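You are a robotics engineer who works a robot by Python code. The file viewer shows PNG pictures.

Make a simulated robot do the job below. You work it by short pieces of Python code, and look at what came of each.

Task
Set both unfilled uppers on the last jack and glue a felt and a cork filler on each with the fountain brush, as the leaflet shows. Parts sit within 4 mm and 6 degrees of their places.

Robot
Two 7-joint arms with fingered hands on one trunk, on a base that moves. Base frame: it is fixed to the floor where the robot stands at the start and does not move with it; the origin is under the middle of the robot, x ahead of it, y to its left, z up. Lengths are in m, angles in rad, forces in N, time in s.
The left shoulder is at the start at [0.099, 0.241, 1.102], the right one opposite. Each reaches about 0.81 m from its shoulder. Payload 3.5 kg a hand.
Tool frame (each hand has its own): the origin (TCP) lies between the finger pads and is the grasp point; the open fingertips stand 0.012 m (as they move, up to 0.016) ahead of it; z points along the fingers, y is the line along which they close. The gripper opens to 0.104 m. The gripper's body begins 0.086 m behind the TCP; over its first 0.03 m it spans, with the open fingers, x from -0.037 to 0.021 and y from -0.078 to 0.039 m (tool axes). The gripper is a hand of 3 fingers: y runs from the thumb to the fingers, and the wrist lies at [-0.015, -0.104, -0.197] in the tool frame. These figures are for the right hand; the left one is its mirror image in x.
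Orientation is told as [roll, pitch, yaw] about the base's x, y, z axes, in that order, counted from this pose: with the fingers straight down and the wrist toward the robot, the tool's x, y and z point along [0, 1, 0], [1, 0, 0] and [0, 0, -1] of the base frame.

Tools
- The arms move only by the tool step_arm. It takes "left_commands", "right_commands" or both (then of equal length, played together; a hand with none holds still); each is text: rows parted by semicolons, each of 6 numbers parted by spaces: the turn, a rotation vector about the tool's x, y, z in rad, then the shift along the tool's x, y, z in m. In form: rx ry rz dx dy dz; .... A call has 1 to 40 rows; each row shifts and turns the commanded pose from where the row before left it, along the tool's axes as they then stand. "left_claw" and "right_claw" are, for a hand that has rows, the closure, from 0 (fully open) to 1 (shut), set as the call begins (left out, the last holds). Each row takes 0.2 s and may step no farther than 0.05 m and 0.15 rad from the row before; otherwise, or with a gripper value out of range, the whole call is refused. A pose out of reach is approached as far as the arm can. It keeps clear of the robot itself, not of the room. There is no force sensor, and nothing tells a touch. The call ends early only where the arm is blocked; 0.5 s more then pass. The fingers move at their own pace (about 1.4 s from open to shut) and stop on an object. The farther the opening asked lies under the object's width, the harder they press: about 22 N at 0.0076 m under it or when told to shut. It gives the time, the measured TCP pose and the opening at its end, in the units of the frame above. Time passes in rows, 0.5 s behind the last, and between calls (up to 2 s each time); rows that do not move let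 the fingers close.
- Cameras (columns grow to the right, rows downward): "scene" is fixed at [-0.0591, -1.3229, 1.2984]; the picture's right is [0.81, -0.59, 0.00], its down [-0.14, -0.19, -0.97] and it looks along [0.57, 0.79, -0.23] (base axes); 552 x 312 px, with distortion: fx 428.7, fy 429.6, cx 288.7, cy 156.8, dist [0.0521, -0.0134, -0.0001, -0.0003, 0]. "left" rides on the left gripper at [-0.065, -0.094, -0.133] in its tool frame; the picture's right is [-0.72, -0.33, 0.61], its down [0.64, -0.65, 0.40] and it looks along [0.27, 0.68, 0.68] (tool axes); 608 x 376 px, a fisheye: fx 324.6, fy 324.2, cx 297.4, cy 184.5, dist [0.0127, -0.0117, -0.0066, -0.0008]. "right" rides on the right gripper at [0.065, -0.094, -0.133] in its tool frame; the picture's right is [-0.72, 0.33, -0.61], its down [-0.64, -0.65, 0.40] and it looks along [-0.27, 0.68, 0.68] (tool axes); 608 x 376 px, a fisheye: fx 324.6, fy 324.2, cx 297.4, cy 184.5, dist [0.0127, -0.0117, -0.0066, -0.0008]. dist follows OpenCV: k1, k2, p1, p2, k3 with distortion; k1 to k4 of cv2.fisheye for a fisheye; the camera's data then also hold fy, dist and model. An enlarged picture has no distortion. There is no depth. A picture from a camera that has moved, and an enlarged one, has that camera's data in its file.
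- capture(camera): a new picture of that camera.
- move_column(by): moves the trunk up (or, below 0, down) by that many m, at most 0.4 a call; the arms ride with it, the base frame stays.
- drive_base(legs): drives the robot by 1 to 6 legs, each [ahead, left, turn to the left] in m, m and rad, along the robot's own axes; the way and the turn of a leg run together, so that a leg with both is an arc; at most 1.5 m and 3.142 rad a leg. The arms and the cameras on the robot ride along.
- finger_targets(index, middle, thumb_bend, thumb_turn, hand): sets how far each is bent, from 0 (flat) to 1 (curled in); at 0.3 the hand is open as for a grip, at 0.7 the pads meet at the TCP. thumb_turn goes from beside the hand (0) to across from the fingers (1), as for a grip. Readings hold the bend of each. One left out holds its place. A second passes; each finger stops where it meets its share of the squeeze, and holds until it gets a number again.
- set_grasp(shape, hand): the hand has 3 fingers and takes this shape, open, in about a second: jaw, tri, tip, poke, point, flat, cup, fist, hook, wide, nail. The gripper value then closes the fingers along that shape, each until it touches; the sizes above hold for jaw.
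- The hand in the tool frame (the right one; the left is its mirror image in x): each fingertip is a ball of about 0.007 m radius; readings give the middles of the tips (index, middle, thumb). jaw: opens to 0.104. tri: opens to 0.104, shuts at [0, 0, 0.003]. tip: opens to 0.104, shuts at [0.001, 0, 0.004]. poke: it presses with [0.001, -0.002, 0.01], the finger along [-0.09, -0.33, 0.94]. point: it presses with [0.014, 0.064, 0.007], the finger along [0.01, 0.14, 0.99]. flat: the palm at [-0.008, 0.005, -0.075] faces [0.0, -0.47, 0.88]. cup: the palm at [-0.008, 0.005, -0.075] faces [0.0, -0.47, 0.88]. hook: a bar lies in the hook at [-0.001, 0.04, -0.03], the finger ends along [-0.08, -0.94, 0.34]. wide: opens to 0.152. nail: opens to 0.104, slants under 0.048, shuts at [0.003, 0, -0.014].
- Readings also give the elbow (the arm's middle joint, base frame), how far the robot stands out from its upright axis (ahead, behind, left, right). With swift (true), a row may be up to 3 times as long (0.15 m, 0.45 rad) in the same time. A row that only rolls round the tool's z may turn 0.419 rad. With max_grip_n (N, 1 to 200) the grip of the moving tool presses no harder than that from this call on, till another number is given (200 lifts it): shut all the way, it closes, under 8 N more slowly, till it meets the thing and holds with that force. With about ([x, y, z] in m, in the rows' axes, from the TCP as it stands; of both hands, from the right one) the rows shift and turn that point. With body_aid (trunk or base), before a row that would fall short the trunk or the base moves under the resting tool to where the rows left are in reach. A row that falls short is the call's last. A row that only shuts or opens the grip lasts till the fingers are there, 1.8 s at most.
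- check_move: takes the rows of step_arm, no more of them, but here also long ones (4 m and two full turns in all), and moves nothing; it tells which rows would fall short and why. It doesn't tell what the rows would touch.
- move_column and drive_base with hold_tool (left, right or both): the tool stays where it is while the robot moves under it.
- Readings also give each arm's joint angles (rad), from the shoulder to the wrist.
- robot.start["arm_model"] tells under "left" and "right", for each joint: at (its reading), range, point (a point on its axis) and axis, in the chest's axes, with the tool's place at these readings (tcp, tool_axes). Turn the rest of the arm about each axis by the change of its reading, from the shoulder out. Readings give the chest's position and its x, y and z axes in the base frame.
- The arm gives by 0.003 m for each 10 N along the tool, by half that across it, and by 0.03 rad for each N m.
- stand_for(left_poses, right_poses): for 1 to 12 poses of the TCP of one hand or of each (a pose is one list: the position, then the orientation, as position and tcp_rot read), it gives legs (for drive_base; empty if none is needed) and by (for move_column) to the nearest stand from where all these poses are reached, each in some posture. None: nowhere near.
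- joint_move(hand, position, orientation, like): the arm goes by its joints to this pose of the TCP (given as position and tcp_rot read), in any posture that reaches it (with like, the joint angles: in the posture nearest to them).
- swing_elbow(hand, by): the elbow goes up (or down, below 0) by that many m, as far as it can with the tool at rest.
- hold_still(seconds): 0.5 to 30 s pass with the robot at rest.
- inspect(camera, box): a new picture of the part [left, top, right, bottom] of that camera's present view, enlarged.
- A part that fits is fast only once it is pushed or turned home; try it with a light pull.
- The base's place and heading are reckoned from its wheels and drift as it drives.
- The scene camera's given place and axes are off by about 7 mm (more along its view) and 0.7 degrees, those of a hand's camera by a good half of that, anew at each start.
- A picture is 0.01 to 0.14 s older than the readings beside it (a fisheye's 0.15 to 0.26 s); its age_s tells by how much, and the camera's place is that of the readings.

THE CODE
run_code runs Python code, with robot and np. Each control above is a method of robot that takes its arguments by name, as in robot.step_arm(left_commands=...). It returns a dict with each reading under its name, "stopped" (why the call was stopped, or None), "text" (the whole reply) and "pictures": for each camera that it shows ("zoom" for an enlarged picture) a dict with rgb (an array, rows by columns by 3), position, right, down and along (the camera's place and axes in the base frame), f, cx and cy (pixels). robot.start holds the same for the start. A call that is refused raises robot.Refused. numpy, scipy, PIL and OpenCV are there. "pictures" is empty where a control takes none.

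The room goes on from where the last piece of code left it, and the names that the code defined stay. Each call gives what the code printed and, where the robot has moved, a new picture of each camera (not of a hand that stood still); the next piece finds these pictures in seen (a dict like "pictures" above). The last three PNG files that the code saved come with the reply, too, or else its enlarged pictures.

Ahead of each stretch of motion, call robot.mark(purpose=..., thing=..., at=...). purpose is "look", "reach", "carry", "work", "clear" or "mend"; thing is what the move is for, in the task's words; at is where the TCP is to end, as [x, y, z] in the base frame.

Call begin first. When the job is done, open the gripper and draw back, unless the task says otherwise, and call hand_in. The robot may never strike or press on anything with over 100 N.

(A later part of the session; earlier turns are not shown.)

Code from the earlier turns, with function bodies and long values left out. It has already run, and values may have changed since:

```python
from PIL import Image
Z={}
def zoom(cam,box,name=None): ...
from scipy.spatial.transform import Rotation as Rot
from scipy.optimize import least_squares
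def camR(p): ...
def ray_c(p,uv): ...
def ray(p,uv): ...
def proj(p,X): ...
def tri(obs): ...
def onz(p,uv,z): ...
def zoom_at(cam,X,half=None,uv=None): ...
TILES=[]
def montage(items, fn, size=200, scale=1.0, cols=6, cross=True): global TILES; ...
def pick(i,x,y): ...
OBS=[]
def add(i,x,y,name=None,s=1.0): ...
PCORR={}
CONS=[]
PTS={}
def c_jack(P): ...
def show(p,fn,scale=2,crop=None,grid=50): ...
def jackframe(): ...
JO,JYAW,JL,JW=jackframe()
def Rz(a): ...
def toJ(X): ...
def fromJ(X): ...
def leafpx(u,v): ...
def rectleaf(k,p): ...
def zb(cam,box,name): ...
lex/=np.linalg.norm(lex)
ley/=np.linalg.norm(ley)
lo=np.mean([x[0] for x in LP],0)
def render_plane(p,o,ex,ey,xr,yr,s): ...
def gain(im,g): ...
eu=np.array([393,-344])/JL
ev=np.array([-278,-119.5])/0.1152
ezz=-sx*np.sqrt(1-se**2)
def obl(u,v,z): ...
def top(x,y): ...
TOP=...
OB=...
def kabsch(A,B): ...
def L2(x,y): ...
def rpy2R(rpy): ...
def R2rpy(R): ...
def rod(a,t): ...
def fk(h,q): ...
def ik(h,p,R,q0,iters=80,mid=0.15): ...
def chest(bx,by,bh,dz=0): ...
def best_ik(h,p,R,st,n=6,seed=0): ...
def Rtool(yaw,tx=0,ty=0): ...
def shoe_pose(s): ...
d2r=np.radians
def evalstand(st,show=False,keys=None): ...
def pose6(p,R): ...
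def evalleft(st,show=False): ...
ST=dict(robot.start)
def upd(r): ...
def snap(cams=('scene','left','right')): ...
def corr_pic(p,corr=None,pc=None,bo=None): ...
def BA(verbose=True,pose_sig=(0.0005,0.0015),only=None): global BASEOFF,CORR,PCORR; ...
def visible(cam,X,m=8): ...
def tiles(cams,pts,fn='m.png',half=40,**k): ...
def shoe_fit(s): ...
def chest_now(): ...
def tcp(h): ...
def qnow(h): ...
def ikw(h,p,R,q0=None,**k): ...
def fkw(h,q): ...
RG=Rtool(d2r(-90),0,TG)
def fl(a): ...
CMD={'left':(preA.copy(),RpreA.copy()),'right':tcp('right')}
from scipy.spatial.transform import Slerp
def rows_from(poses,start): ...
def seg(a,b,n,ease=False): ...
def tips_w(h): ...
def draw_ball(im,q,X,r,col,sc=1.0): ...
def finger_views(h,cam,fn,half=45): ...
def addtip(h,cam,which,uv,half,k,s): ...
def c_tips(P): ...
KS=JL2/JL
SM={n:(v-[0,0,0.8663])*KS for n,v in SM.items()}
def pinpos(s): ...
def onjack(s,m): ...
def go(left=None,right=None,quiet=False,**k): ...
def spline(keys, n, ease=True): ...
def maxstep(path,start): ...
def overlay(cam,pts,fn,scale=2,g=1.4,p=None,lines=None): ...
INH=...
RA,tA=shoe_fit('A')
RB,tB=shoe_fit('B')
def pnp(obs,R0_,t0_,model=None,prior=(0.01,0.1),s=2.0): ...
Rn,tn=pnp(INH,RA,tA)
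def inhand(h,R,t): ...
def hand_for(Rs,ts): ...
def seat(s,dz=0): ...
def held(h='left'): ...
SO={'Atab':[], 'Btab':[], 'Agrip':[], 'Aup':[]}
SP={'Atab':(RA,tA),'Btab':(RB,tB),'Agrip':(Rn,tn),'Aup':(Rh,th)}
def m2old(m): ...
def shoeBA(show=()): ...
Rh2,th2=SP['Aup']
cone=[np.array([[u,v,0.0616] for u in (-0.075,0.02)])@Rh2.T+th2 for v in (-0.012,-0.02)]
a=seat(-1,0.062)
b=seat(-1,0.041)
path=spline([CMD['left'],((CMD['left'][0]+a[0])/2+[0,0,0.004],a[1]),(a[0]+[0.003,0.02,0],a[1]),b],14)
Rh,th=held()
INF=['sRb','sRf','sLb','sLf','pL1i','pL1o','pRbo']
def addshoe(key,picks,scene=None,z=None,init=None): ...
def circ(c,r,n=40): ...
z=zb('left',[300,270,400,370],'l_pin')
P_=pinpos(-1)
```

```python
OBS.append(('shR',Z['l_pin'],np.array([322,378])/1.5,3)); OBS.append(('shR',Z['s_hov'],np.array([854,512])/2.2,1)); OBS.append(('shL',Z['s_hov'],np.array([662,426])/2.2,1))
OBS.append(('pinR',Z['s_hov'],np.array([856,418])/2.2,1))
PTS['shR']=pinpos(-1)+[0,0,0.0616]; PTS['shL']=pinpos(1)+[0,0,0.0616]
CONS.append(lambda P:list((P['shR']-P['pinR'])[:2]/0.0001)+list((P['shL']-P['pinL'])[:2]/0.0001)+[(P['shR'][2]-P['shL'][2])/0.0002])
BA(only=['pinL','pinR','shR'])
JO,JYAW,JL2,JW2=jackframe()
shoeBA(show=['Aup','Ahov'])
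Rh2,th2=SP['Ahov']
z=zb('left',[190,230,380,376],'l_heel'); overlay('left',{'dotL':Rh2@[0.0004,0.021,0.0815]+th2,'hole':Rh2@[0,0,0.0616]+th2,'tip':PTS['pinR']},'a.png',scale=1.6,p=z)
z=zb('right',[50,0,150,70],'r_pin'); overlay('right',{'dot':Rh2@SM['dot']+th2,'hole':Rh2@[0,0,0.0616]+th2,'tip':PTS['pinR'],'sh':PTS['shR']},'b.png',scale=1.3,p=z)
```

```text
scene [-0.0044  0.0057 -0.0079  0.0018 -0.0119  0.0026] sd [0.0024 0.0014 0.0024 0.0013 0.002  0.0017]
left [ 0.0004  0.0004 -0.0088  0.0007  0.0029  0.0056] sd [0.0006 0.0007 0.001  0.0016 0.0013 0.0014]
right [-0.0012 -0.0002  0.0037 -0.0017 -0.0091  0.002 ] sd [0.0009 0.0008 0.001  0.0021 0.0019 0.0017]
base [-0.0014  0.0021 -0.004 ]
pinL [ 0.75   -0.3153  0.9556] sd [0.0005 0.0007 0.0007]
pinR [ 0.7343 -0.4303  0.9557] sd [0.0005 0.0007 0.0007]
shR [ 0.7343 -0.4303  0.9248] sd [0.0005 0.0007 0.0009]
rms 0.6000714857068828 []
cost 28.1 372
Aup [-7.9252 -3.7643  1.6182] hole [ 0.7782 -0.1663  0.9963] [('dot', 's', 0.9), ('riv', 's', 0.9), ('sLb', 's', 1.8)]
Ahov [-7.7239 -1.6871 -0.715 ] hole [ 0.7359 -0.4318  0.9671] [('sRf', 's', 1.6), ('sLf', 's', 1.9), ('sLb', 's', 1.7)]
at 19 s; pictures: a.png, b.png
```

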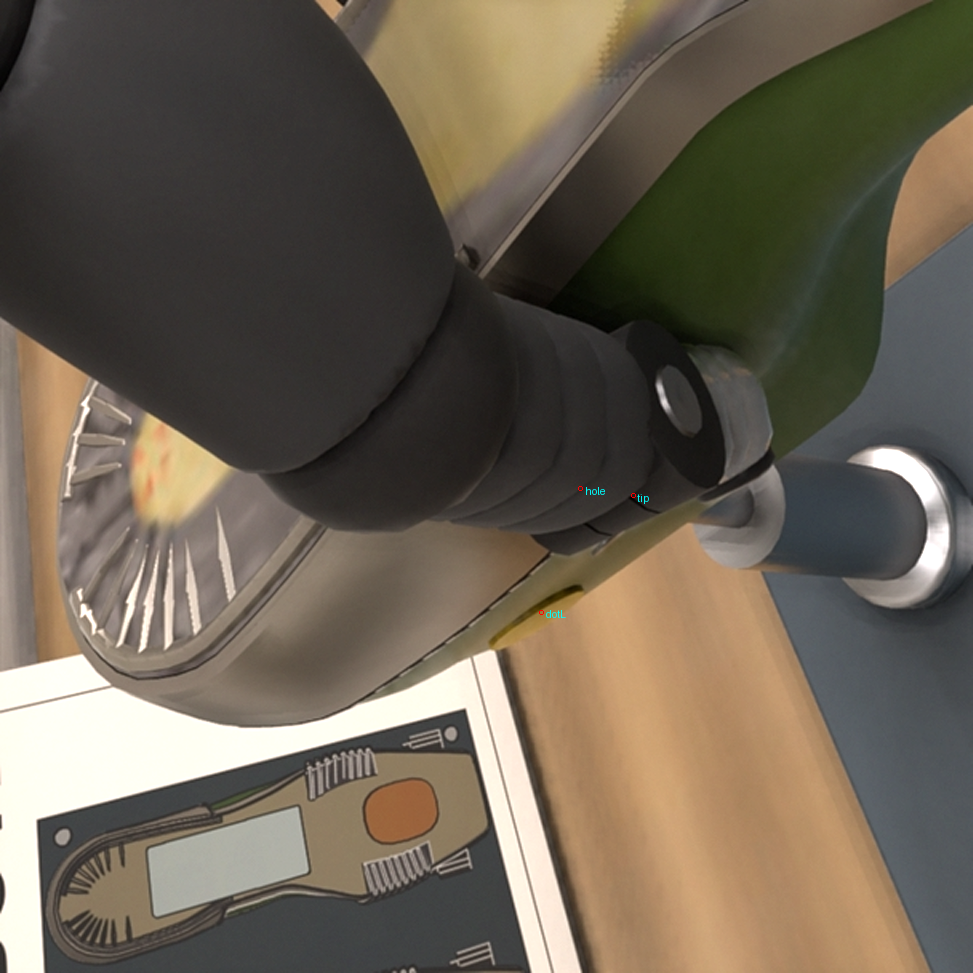

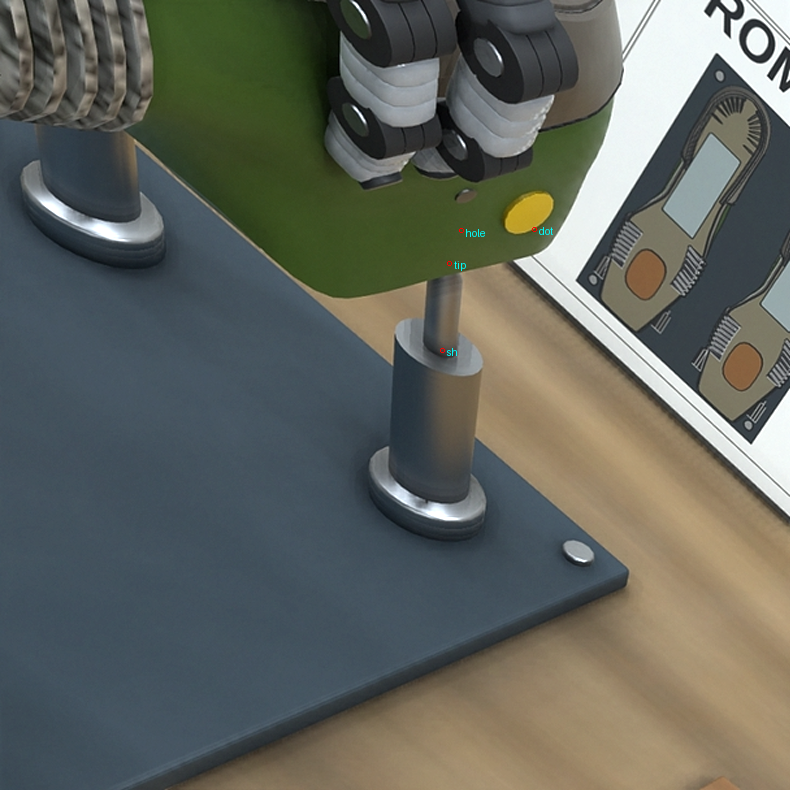

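```python
zp=Z['r_pin']; print(zp['f'],zp['cx'],zp['cy'],zp['position'],zp['along'])
OBS.append(('shR',zp,np.array([438,346])/1.3,1.5)); OBS.append(('scr_farR',zp,np.array([579,551])/1.3,1))
BA(only=['pinL','pinR','shR']); JO,JYAW,JL2,JW2=jackframe()
print(PCORR[('right',zp['pid'])],PCORR[('left',zp['pid'])])
print('dot tri',tri([(corr_pic(zp),np.array([528,212])/1.3),(corr_pic(Z['s_hov']),np.array([904,337])/2.2)]),Rh2@SM['dot']+th2)
print('riv tri',tri([(corr_pic(zp),np.array([465,195])/1.3),(corr_pic(Z['s_hov']),np.array([843,315])/2.2)]),Rh2@SM['riv']+th2)
SO['Ahov']+=[('dot',zp,np.array([528,212])/1.3,1.0),('riv',zp,np.array([465,195])/1.3,1.0)]
shoeBA()
print(SM['dot'],SM['riv'])
Rh2,th2=SP['Ahov']
print('dotL on v planes',[ (lambda q,d:Rh2.T@(q['position']+d*np.dot(Rh2@[0,v,0]+th2-q['position'],Rh2[:,1])/np.dot(d,Rh2[:,1])-th2))(corr_pic(Z['l_heel']),ray(corr_pic(Z['l_heel']),np.array([537,618])/1.6)[0]) for v in (0.019,0.021,0.023)])
```

```text
978.3 1107.0 911.2 [ 0.3524 -0.6748  1.2911] [ 0.6411 -0.3565 -0.6796]
scene [-0.0044  0.0057 -0.0078  0.0018 -0.0118  0.0026] sd [0.0024 0.0013 0.0024 0.0013 0.002  0.0017]
left [ 0.0004  0.0004 -0.0088  0.0008  0.0028  0.0056] sd [0.0006 0.0007 0.001  0.0016 0.0013 0.0014]
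right [-0.0012 -0.0003  0.0038 -0.0021 -0.0087  0.0019] sd [0.0009 0.0008 0.001  0.002  0.0019 0.0017]
base [-0.0014  0.0021 -0.0039]
pinL [ 0.75   -0.3153  0.9557] sd [0.0005 0.0007 0.0007]
pinR [ 0.7343 -0.4303  0.9558] sd [0.0005 0.0006 0.0007]
shR [ 0.7343 -0.4303  0.9249] sd [0.0005 0.0007 0.0009]
rms 0.595896780370793 []
[ 0.     -0.0001 -0.0001 -0.0005  0.0002 -0.0005] [ 0.0002  0.      0.0001 -0.     -0.0005  0.0002]
dot tri (array([ 0.7381, -0.4481,  0.9857]), array([0.0004, 0.0004])) [ 0.7328 -0.4531  0.9873]
riv tri (array([ 0.7139, -0.4466,  0.996 ]), array([0.0002, 0.0002])) [ 0.7088 -0.4519  0.9978]
cost 35.2 378
Atab [ -7.8019 -26.0848   0.1864] hole [ 0.8054 -0.1589  0.8748] [('sLf', 's', 1.5)]
Btab [ -8.0405 -26.2793   0.1436] hole [ 0.8197 -0.055   0.8751] [('cc', 'l', 0.9), ('cc', 'r', 1.2)]
Agrip [ -8.3384 -25.5263   0.9795] hole [ 0.8046 -0.1568  0.8742] [('pRbo', 'l', 0.9)]
Aup [-7.9771 -3.8938  2.2266] hole [ 0.7785 -0.1653  0.9967] [('dot', 's', 1.0), ('riv', 's', 0.9), ('sLb', 's', 1.9)]
Ahov [-7.5747 -2.1175  0.2944] hole [ 0.7369 -0.4297  0.9682] [('pL1o', 'l', 1.0), ('dot', 's', 1.0), ('riv', 's', 0.9), ('sRf', 's', 1.5), ('sLf', 's', 1.9), ('sLb', 's', 1.6), ('dot', 'r', 1.4), ('riv', 'r', 1.4)]
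[ 0.001  -0.0213  0.0811] [-0.0227 -0.0234  0.0923]
dotL on v planes [array([0.002 , 0.019 , 0.0788]), array([-0.0016,  0.021 ,  0.0835]), array([-0.0052,  0.023 ,  0.0883])]
at 19 s; pictures: none, as the robot has not moved
```

```python
def rel(h,target):
    # command that moves the measured pose to target, keeping the present tracking offset
    p,R=tcp(h); pc,Rc=CMD[h]; return target[0]+(pc-p),target[1]@R.T@Rc
HR,Ht=inhand('left',*SP['Ahov'])
def seat2(s,dz=0,du=0,dv=0,pitch=0):
    Rs=Rz(JYAW)@rod([0,1,0],pitch); hole=PTS['shL' if s>0 else 'shR']+Rz(JYAW)@[du,dv,dz]
    return hand_for(Rs,hole-Rs@[0,0,0.0616])
a=rel('left',seat2(-1,0.037,-0.0002,0.0003,d2r(0.4))); b=rel('left',seat2(-1,0.020,-0.0002,0.0003,d2r(0.6)))
path=seg(CMD['left'],a,2)+seg(a,b,5)
go(left=path)
snap(('left','scene','right'))
Rh,th=held()
z=zb('scene',[260,130,360,205],'s_in'); overlay('scene',{'dot':Rh@SM['dot']+th,'riv':Rh@SM['riv']+th},'a.png',scale=2.2,p=z)
z=zb('right',[50,0,150,70],'r_pin2'); overlay('right',{'dot':Rh@SM['dot']+th,'sh':PTS['shR']},'b.png',scale=1.3,p=z)
```

```text
left t 20.5 at [ 0.6739 -0.4294  1.0092] err mm [ 1.  -0.2  0.4] rot deg [0.36 0.01 0.18] open 0.0488 q [1.929, 0.091, -1.414, 1.091, -1.211, 1.21, 2.566] elbow [0.5516, -0.0886, 1.1485]
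at 21 s; pictures: scene, left, a.png, b.png
```

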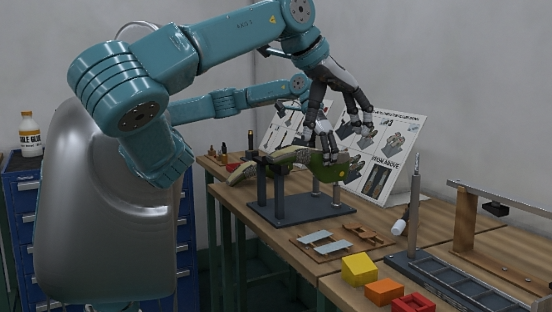

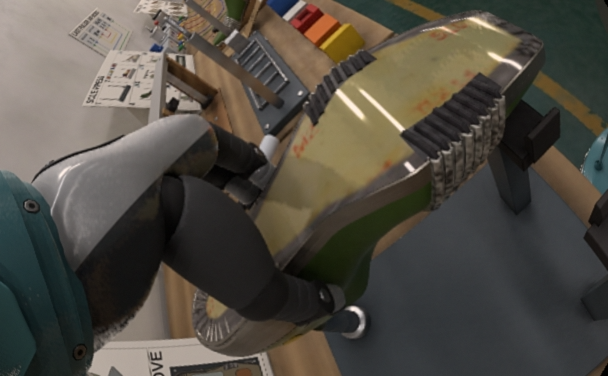

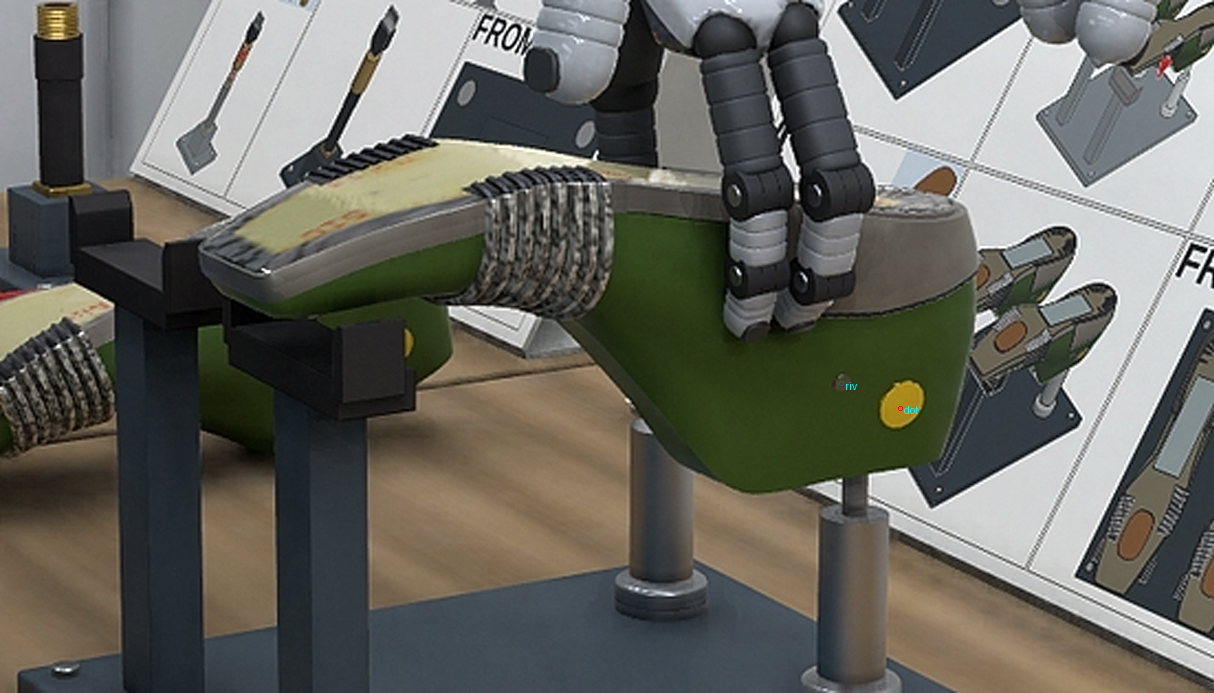

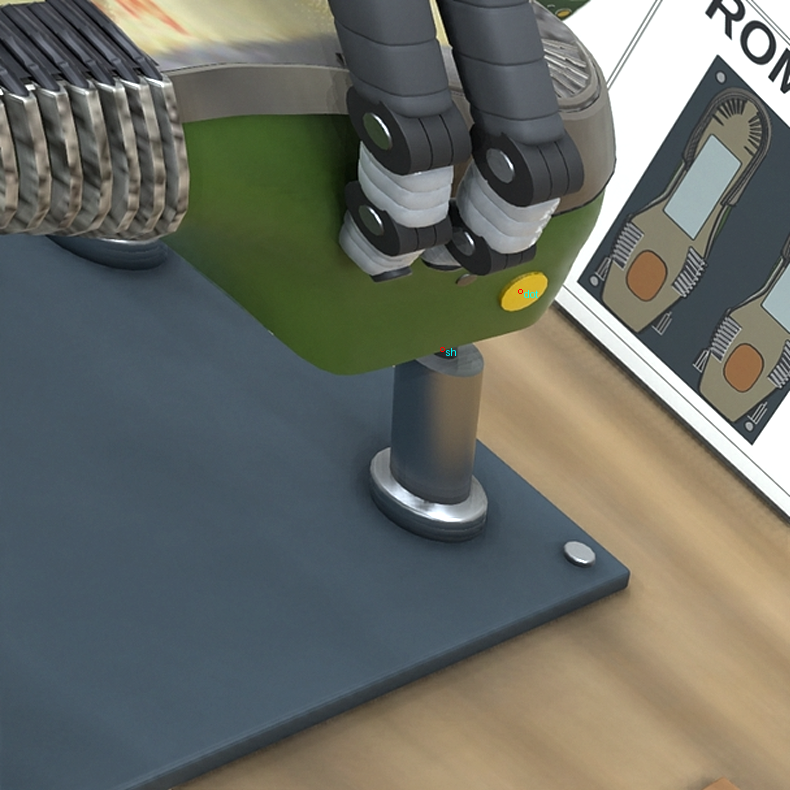

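```python
a=CMD['left']; path=seg(a,(a[0]+[0,0,-0.0215],a[1]),5,'out')
go(left=path)
snap(('left','scene','right'))
z=zb('scene',[260,130,360,205],'s_in'); overlay('scene',{'dot':onjack(-1,SM['dot']),'riv':onjack(-1,SM['riv']),'sRf':onjack(-1,SM['sRf'])},'a.png',scale=2.2,p=z)
tiles(['left'],{n:onjack(-1,SM[n]) for n in INF},half=70,size=300,cols=4)
```

```text
left t 22.0 at [ 0.6739 -0.4292  0.9923] err mm [1. 0. 5.] rot deg [ 0.12 -0.02  0.06] open 0.0482 q [1.894, 0.103, -1.426, 1.112, -1.223, 1.178, 2.555] elbow [0.5594, -0.0876, 1.1387]
at 22 s; pictures: scene, left, a.png, m.png
```

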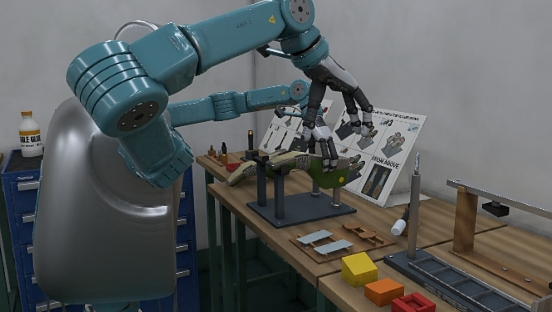

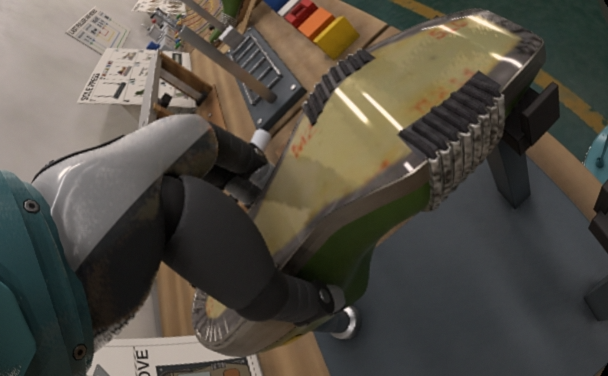

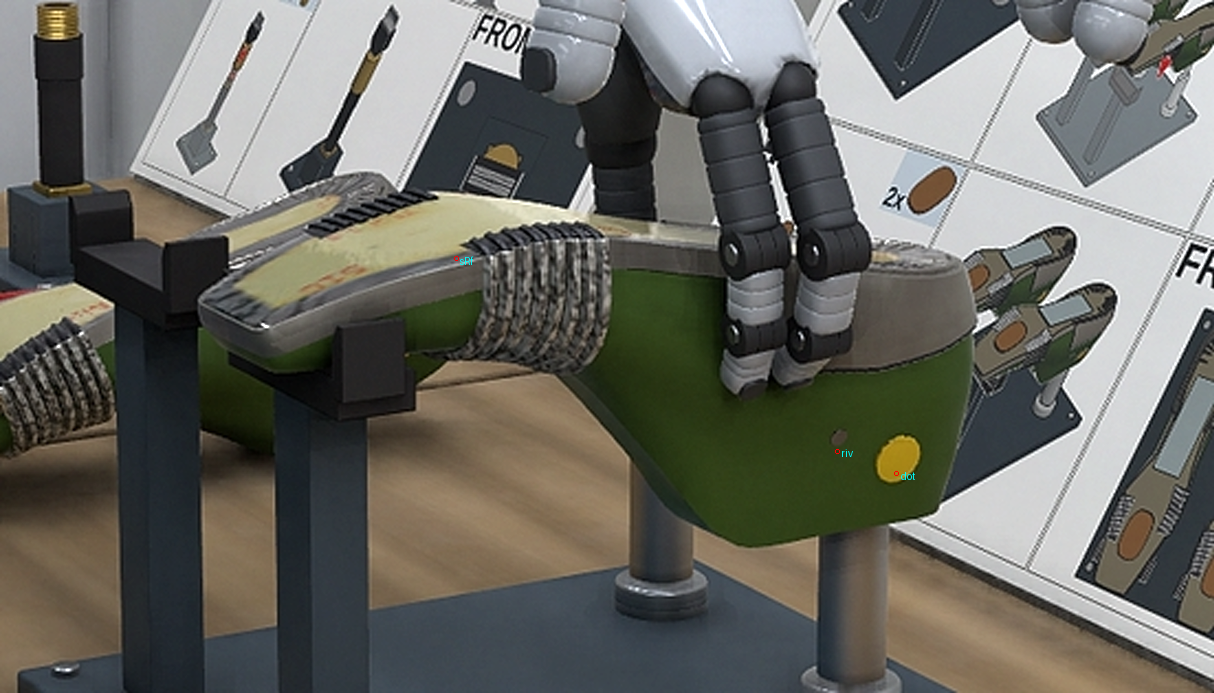

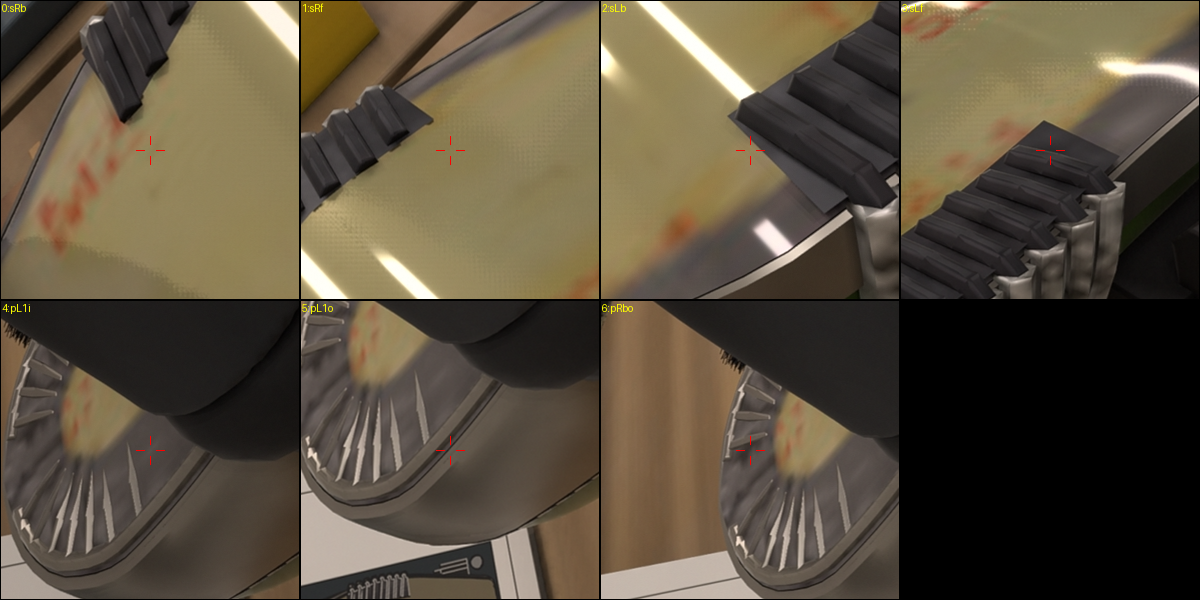

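```python
addshoe('Aseat',{0:(123,123),1:(434,121),2:(728,116),3:(1044,121),4:(128,444),5:(428,438),6:(729,447)},{'dot':(898,459),'riv':(839,438),'sRf':(464,245),'sLf':(316,238),'sLb':(441,195)},Z['s_in'])
print(PTS['shR'])
z=zb('scene',[305,172,350,198],'s_seat'); show(gain(z['rgb'],1.5),'a.png',scale=1.6)
z=zb('right',[0,0,70,60],'r_toe'); show(gain(z['rgb'],1.5),'b.png',scale=1.3)
z=zb('scene',[262,148,307,174],'s_toe'); show(gain(z['rgb'],1.8),'c.png',scale=1.6)
su=corr_pic(Z['s_up'])
print('stand',onz(su,np.array([380,565])/2.2,0.855),'gold',onz(su,np.array([138,585])/2.2,0.86),'tray',onz(su,np.array([152,600])/2.2,0.875))
```

```text
cost 37.8 414
Aseat [-7.3279 -0.1446 -0.1817] hole [ 0.7341 -0.431   0.9285] [('sRf', 's', 2.0), ('sLf', 's', 1.0), ('sLb', 's', 0.9)]
[ 0.7343 -0.4303  0.9249]
stand [0.8279 0.223  0.855 ] gold [0.7112 0.2382 0.86  ] tray [0.6767 0.1571 0.875 ]
at 22 s; pictures: a.png, b.png, c.png
```

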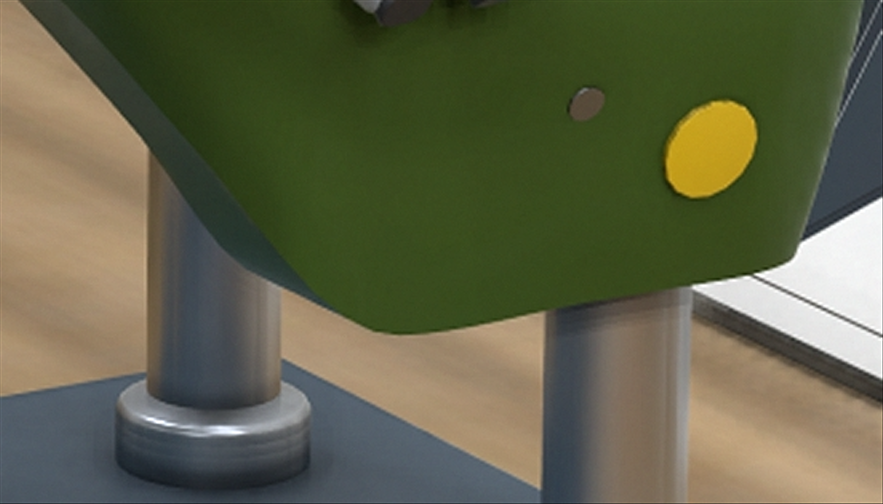

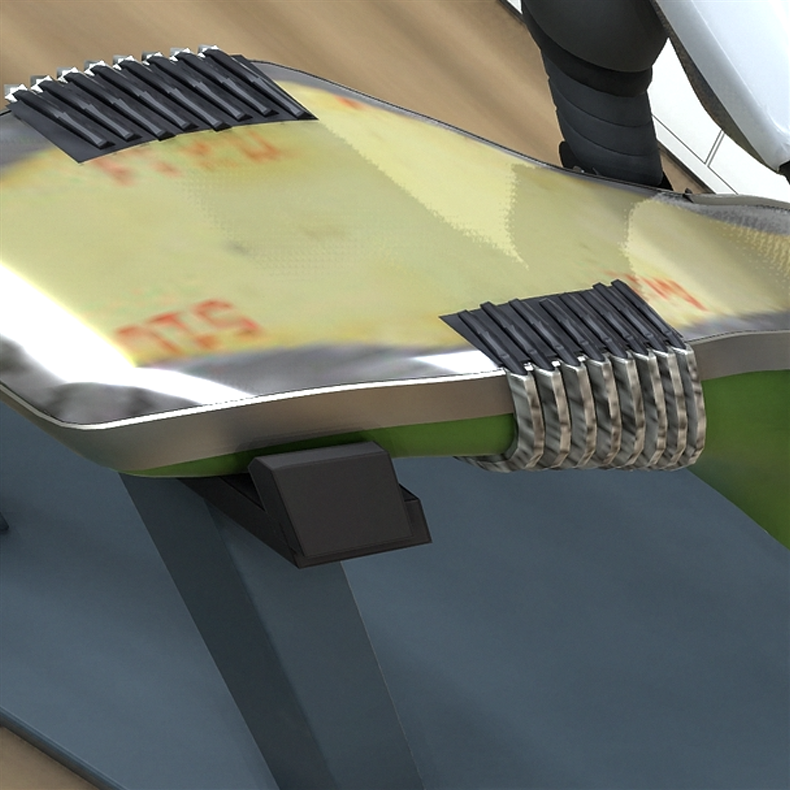

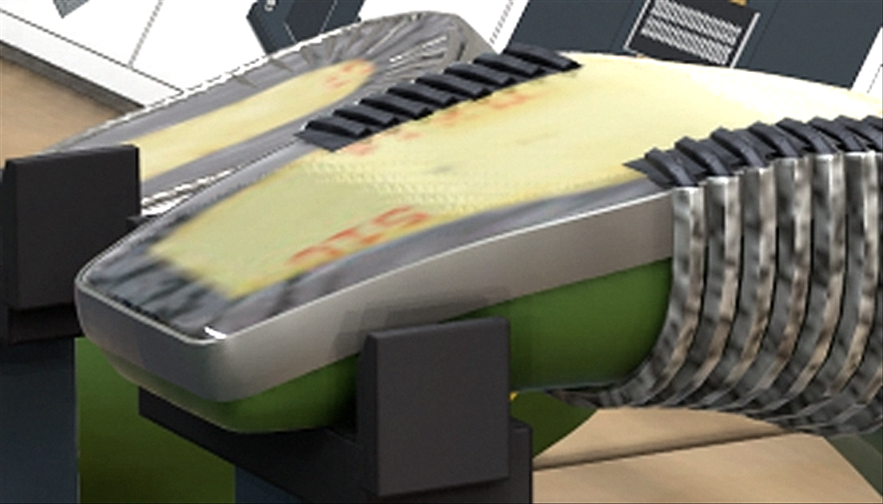

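```python
z=zb('right',[60,0,130,50],'r_seat'); show(gain(z['rgb'],1.4),'a.png',scale=1.5)
def plane_of(p,a,b):
    q=corr_pic(p); n=np.cross(ray(q,a)[0],ray(q,b)[0]); n/=np.linalg.norm(n); return n,n@q['position']
def line_at(pl,R,t,u):
    A=np.array([x[0] for x in pl]+[R[:,0]]); b=np.array([x[1] for x in pl]+[R[:,0]@t+u]); return R.T@(np.linalg.lstsq(A,b,rcond=None)[0]-t)
pl=[plane_of(Z['s_hov'],np.array([770,427])/2.2,np.array([930,398])/2.2),plane_of(Z['r_pin'],np.array([355,297])/1.3,np.array([525,259])/1.3)]
for u in (-0.04,0,0.01): print('hov',line_at(pl,*SP['Ahov'],u))
# toe rest from the first views
lj2,rj2,sj2=[corr_pic(Z[k]) for k in ['l_jack','r_jack','s_jack']]
X,res=tri([(corr_pic(Z['r_toe']),np.array([299,568])/1.3),(corr_pic(Z['s_hov']),np.array([338,419])/2.2),(rj2,(497,443))]); print('rest corner',toJ(X),res)
u,v,zz=toJ(X); print('in leaflet',obl(u/KS,v/KS,0.8663+(zz-JO[2])/KS) if False else np.array([398,946])+eu*(u/KS+JL/2)+ev*(v/KS+JW/2)+np.array([0,ezz*(zz-JO[2])/KS]))
OBL2=render_plane(corr_pic(Z['r_final'],np.array([-0.0005,-0.0027,0.0047,-0.0016,-0.0063,0.0003]),np.zeros(6),np.zeros(3)),lo,lex,ley,(-0.18+300/8000,-0.18+780/8000),(-0.075+380/8000,-0.075+680/8000),20000)
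Image.fromarray(gain(OBL2,1.5)).save('b.png')
```

```text
hov [-0.04   -0.011   0.0559]
hov [-0.     -0.0109  0.0552]
hov [ 0.01   -0.0109  0.0551]
rest corner [-0.1107 -0.0941  0.992 ] [0.0006 0.0005 0.0002]
in leaflet [410.9733 637.5254]
at 22 s; pictures: a.png, b.png
```

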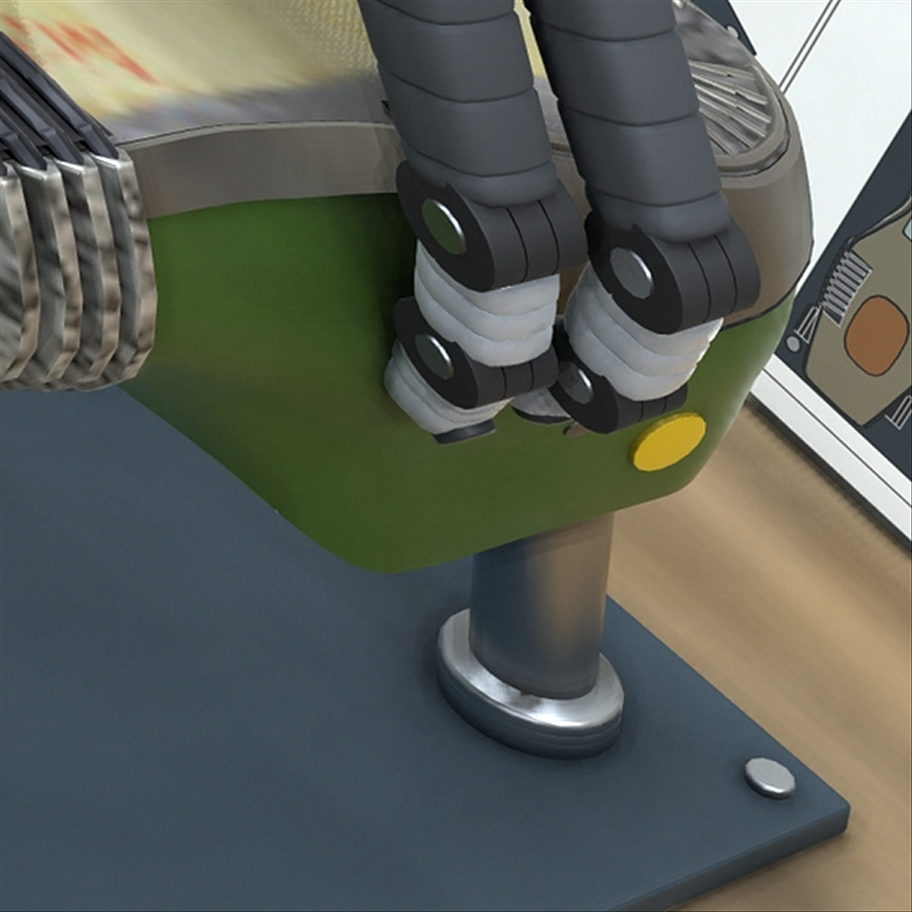

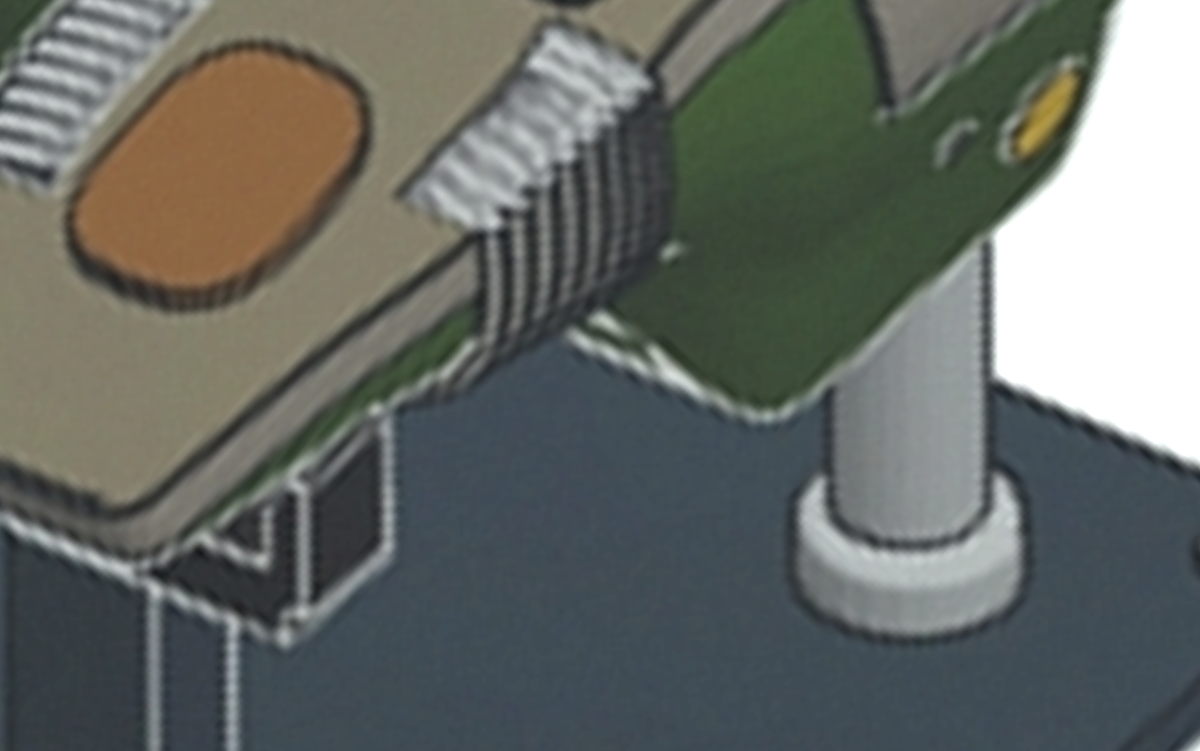

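```python
pl=[plane_of(Z['s_seat'],np.array([440,332])/1.6,np.array([760,272])/1.6),plane_of(Z['r_seat'],np.array([420,568])/1.5,np.array([660,499])/1.5)]
for u in (-0.04,0,0.01):
    m=line_at(pl,Rz(JYAW),PTS['shR'],u); X=toJ(PTS['shR'])+m
    print(m,'leaflet px',np.array([398,946])+eu*(X[0]/KS+JL/2)+ev*(X[1]/KS+JW/2)+np.array([0,ezz*(X[2]-JO[2])/KS]))
def to_obl(Xw):
    X=toJ(Xw); return np.array([398,946])+eu*(X[0]/KS+JL/2)+ev*(X[1]/KS+JW/2)+np.array([0,ezz*(X[2]-JO[2])/KS])
X,res=tri([(corr_pic(Z['r_seat']),np.array([669,441])/1.5),(corr_pic(Z['s_seat']),np.array([712,149])/1.6)]); print('dot',toJ(X),res,to_obl(X),'seen',(300+1045/2.5,380+113/2.5))
X,res=tri([(corr_pic(Z['r_toe']),np.array([438,316])/1.3),(corr_pic(Z['s_toe']),np.array([621,167])/1.6)]); print('sRf',toJ(X),res,to_obl(X),'seen',(300+397/2.5,380+195/2.5))
Rs,ts=SP['Aseat']
for n in ['sRf','sLb','cc','dot','riv']: print(n,toJ(Rs@SM[n]+ts),to_obl(Rs@SM[n]+ts),OB[n])
```

```text
[-0.04   -0.0149 -0.0001] leaflet px [629.9734 535.4597]
[-0.     -0.0149  0.0004] leaflet px [697.0679 475.5716]
[ 0.01   -0.0149  0.0005] leaflet px [713.8415 460.5996]
dot [ 0.0905 -0.0803  0.9484] [0.0003 0.0003] [715.6502 428.7178] seen (718.0, 425.2)
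sRf [-0.0659 -0.0827  1.0346] [0.0003 0.0003] [458.9748 461.4826] seen (458.8, 458.0)
sRf [-0.0661 -0.0834  1.0351] [460.2981 461.3599] (459, 462)
sLb [-0.0478 -0.0388  1.0383] [383.8919 381.2424] (385, 379)
cc [ 0.0388 -0.0916  0.9867] [655.9287 427.5723] (655, 428)
dot [ 0.0908 -0.0801  0.9481] [715.7463 428.6181] (716, 430)
riv [ 0.0671 -0.0822  0.9591] [680.9422 440.1114] (681, 440)
at 22 s; pictures: none, as the robot has not moved
```

```python
ZC=0.058
def seat2(s,dz=0,du=0,dv=0,pitch=0):
    Rs=Rz(JYAW)@rod([0,1,0],pitch); hole=PTS['shL' if s>0 else 'shR']+Rz(JYAW)@[du,dv,dz]
    return hand_for(Rs,hole-Rs@[0,0,ZC])
print('grip in model',SP['Agrip'][0].T@(np.array([0.7223,-0.1532,0.9073])-SP['Agrip'][1]))
RB,tB=SP['Btab']; GB=np.array([-0.075,-0.0035,0.1285])
gB=RB@GB+tB; RgB=RB@RG
a=CMD['left']; a1=(a[0]+[0,0,0.005],a[1])
robot.mark(purpose='clear',thing='first upper',at=fl(a[0]+[0,0,0.09]))
go(left=seg(a,a1,3)+seg(a1,(a[0]+[0,0.002,0.075],a[1]),4,'in'),left_claw=0.18)
a=CMD['left']; sl=Slerp([0,1],Rot.from_matrix([a[1],RgB]))
path=spline([a,(np.array([0.678,-0.37,1.085]),sl(0.1).as_matrix()),(np.array([0.69,-0.13,1.05]),sl(0.75).as_matrix()),(gB+[-0.02,0.0,0.065],RgB)],16,'out'); print(maxstep(path,a))
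print(robot.check_move(left_commands=rows_from(path+[(gB,RgB)],a))['text'])
robot.mark(purpose='reach',thing='second unfilled upper',at=fl(gB))
go(left=path)
```

```text
grip in model [-0.0597 -0.0071  0.127 ]
left t 24.3 at [ 0.6724 -0.4268  1.0629] err mm [-0.5  0.4  0.6] rot deg [0.14 0.09 0.06] open 0.0876 q [2.014, 0.061, -1.367, 0.998, -1.159, 1.304, 2.548] elbow [0.5502, -0.0982, 1.1742]
(np.float64(0.03887585246890124), np.float64(0.054238020737298796))
every row is in reach
left fingertips at the last pose, as now bent (base frame): [[0.714, -0.095, 0.895], [0.728, -0.096, 0.904], [0.732, 0.005, 0.899]]
left t 28.0 at [ 0.7029 -0.0464  0.9661] err mm [-0.4 -1.3 -0.7] rot deg [-0.18  0.1   0.  ] open 0.0876 q [1.691, 1.36, -1.312, 1.925, -1.194, 0.937, 1.834] elbow [0.3911, 0.2292, 1.0943]
at 28 s; pictures: scene, left
```

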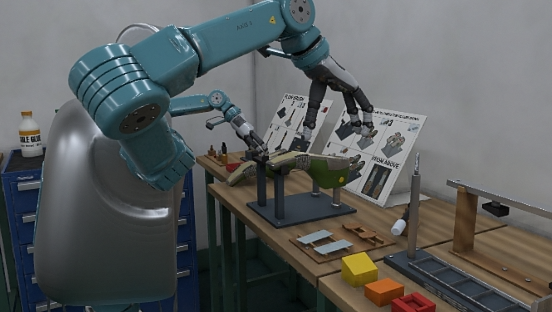

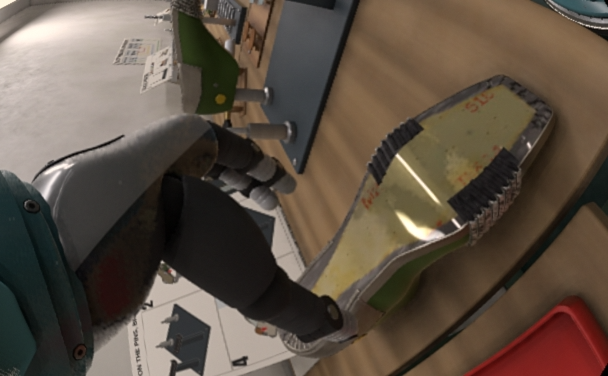

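```python
snap(('left','scene'))
tiles(['left'],{n:PTS[n] for n in ['BsRb','BsRf','BsLb','BsLf','BwL','scr_farL','scr_nearL','shL']},half=60,size=300,cols=4)
```

```text
at 28 s; pictures: m.png
```

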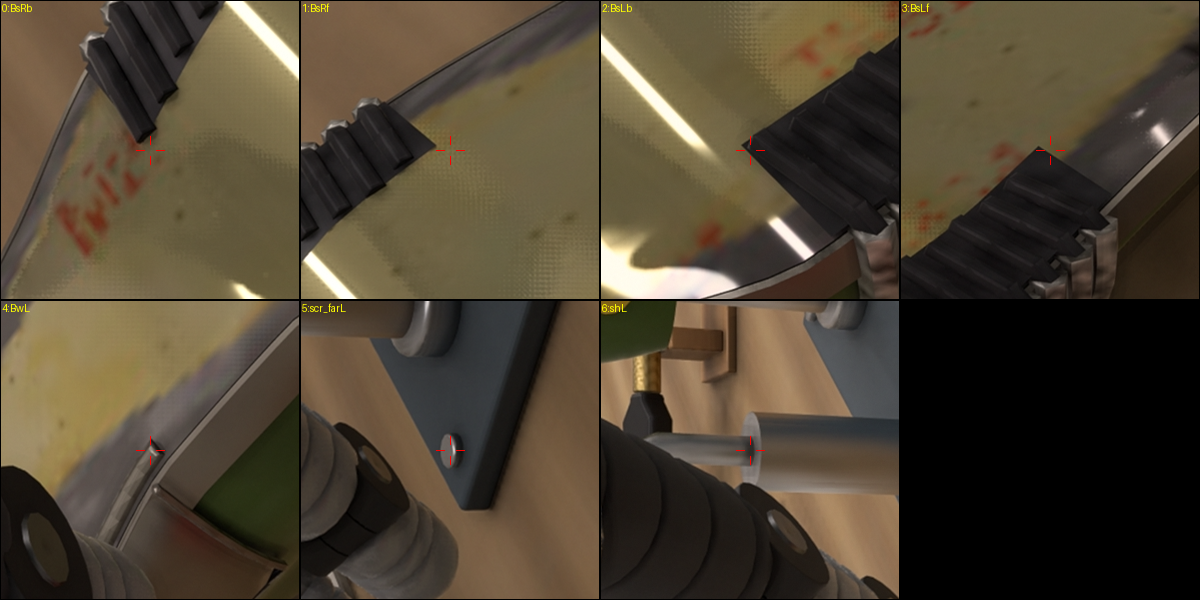

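```python
for i,xy in {0:(141,143),1:(437,145),2:(741,145),3:(1039,147),4:(156,446),5:(449,450),6:(751,451)}.items(): add(i,*xy,s=3 if i<5 else 1.5)
SO['Btab']+=[(n[1:],p,uv,s) for n,p,uv,s in OBS[-7:-2]]
BA(verbose=False); JO,JYAW,JL2,JW2=jackframe(); shoeBA(show=['Btab'])
RB,tB=SP['Btab']; GB=np.array([-0.075,-0.004,0.127]); gB=RB@GB+tB; RgB=RB@RG
path=seg(CMD['left'],(gB+[0,0.0005,0],RgB),6,'out')
go(left=path)
go(left=[CMD['left']],left_claw=1.0); print(ST['left_fingertips'])
HR,Ht=inhand('left',RB,tB)
p0,Rr0=CMD['left']; pS,RS=seat2(1,0.062)
up=(np.array([0.70,-0.12,pS[2]]),RS)
mid=(p0+[0,0,0.04],Slerp([0,1],Rot.from_matrix([Rr0,RS]))(0.15).as_matrix())
path=spline([CMD['left'],mid,up],13); print(maxstep(path,CMD['left']),pS)
robot.mark(purpose='carry',thing='second upper to the left pin of the last jack',at=fl(seat2(1)[0]))
go(left=path)
snap(('left','scene'))
Rh,th=held()
tiles(['left'],{n:Rh@SM[n]+th for n in INF},half=70,size=300,cols=4)
z=zb('scene',[225,100,325,175],'s_upB'); overlay('scene',{'dot':Rh@SM['dot']+th,'riv':Rh@SM['riv']+th},'a.png',scale=2.2,p=z)
```

```text
cost 38.6 429
Btab [ -7.9403 -26.1054   0.1263] hole [ 0.8194 -0.0553  0.8751] [('cc', 'l', 1.0), ('cc', 'r', 1.2), ('wL', 'l', 0.9)]
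left t 29.7 at [ 0.7232 -0.0458  0.8993] err mm [-0.4 -0.2 -1.5] rot deg [-0.18 -0.08 -0.09] open 0.0876 q [1.552, 1.307, -1.363, 1.838, -1.21, 0.801, 1.707] elbow [0.4042, 0.2203, 1.0768]
left t 32.7 at [ 0.7241 -0.0469  0.9014] err mm [ 0.5 -1.3  0.6] rot deg [ 0.    0.01 -0.21] open 0.0495 q [1.552, 1.306, -1.363, 1.838, -1.211, 0.803, 1.707] elbow [0.4042, 0.2203, 1.0768]
[[-0.0062, 0.032, 0.004], [0.0104, 0.0326, 0.0031], [-0.0001, -0.0331, 0.0032]]
(np.float64(0.01768582193455998), np.float64(0.04756909687128933)) [ 0.6759 -0.3102  1.0558]
left t 35.9 at [ 0.7    -0.1208  1.0549] err mm [ 0.  -0.8 -0.9] rot deg [ 0.03 -0.04 -0.1 ] open 0.0487 q [1.976, 0.89, -1.309, 1.477, -1.044, 1.48, 2.211] elbow [0.4978, 0.1368, 1.141]
at 36 s; pictures: scene, left, m.png, a.png
```

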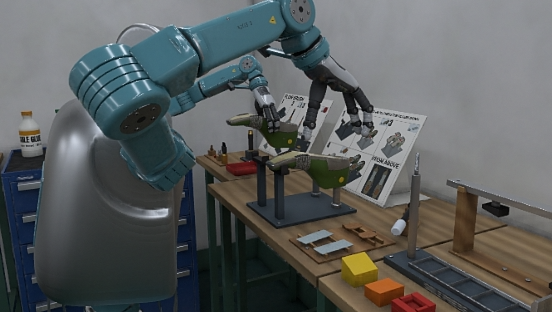

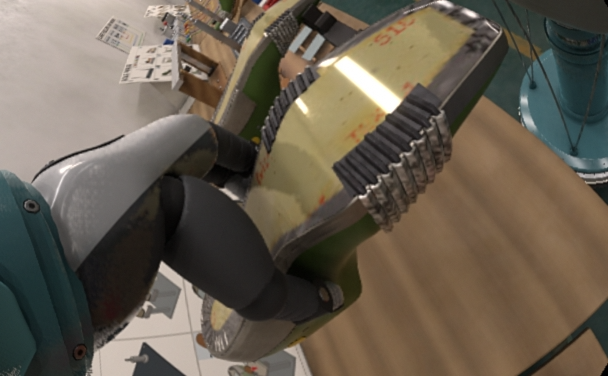

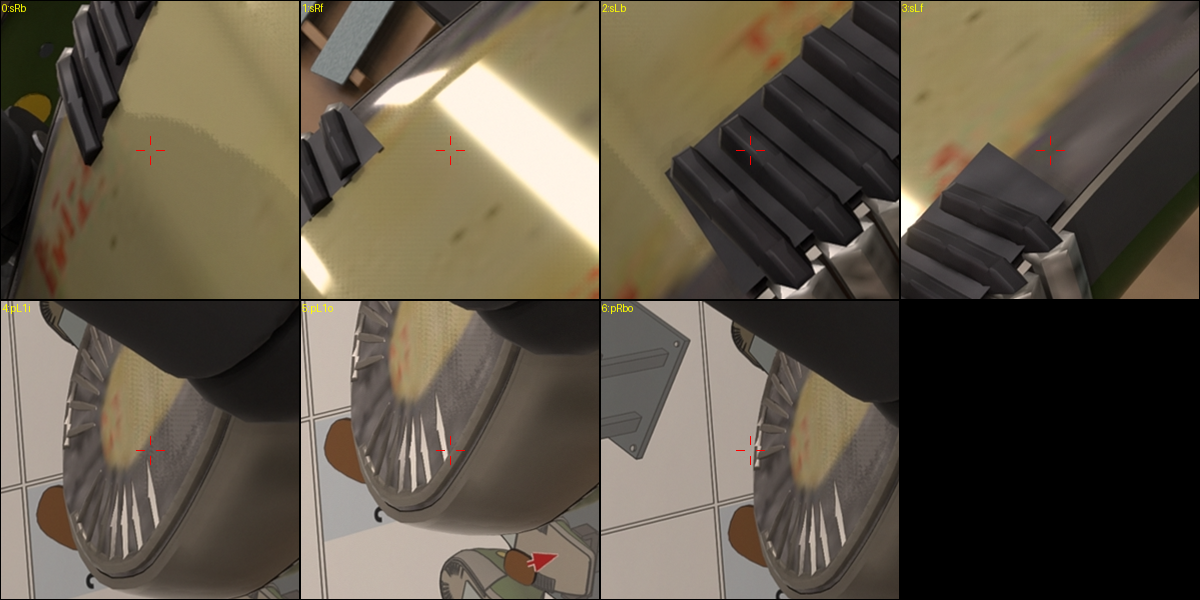

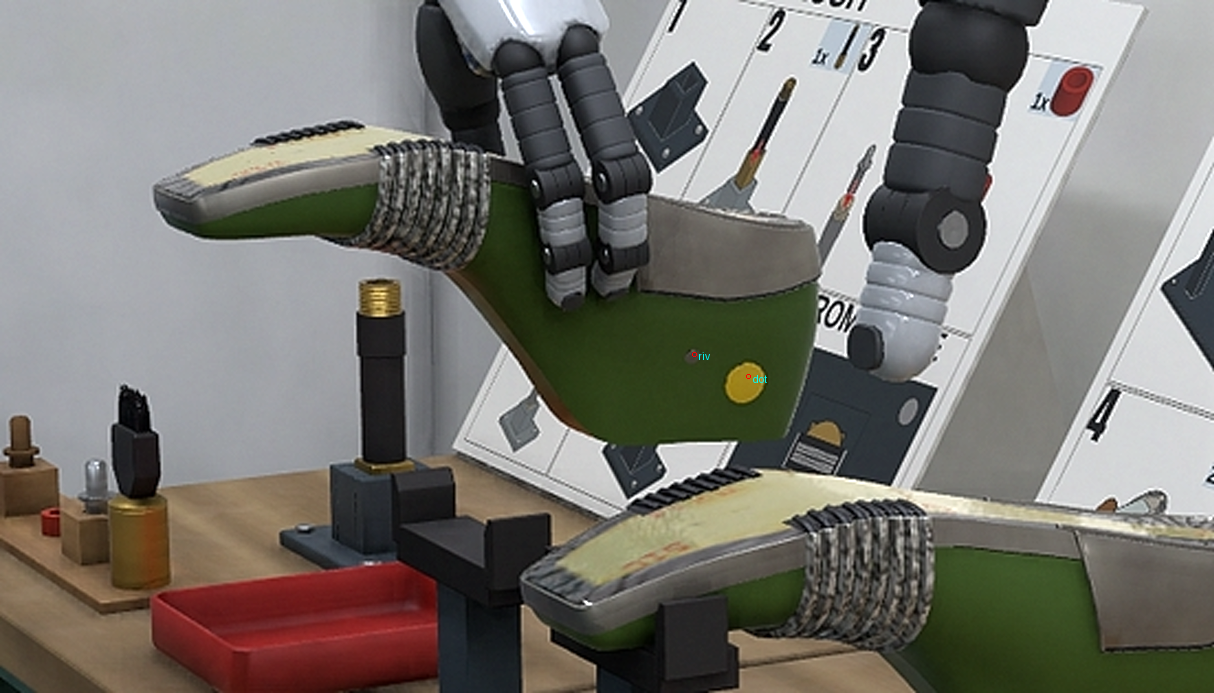

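```python
addshoe('Bup',{0:(89,165),1:(384,149),2:(665,173),3:(988,143),4:(147,458),5:(449,455),6:(757,450)},{'dot':(744,383),'riv':(692,356),'sRf':(366,153),'sLf':(262,145),'sLb':(364,125)},Z['s_upB'])
HR,Ht=inhand('left',*SP['Bup'])
a=seat2(1,0.062,pitch=d2r(-1)); b=seat2(1,0.040,pitch=d2r(-1.5))
path=spline([CMD['left'],((CMD['left'][0]+a[0])/2+[0,0,0.003],a[1]),(a[0]+[0.003,0.02,0],a[1]),b],12); print(maxstep(path,CMD['left']))
go(left=path)
snap(('left','scene','right'))
Rh,th=held()
tiles(['left'],{n:Rh@SM[n]+th for n in INF}|{'shL':PTS['shL']},half=70,size=300,cols=4)
z=zb('scene',[250,125,350,200],'s_hovB'); overlay('scene',{'dot':Rh@SM['dot']+th,'pin':PTS['pinL'],'riv':Rh@SM['riv']+th},'a.png',scale=2.2,p=z)
z=zb('right',[0,0,110,70],'r_hovB'); overlay('right',{'dot':Rh@SM['dot']+th,'tip':PTS['pinL'],'sh':PTS['shL']},'b.png',scale=1.6,p=z)
```

```text
cost 40.1 465
Bup [-8.4633  3.7774  0.0861] hole [ 0.7715 -0.1262  0.9876] [('sRf', 's', 1.3), ('sLf', 's', 0.9)]
(np.float64(0.02319817857113541), np.float64(0.019705807542274183))
left t 38.8 at [ 0.6721 -0.3123  1.029 ] err mm [-0.5 -2.1  0.4] rot deg [-0.26  0.1  -0.25] open 0.048 q [1.981, 0.538, -1.408, 1.627, -1.292, 1.136, 2.611] elbow [0.5435, 0.0442, 1.1515]
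at 39 s; pictures: scene, left, m.png, a.png, b.png
```

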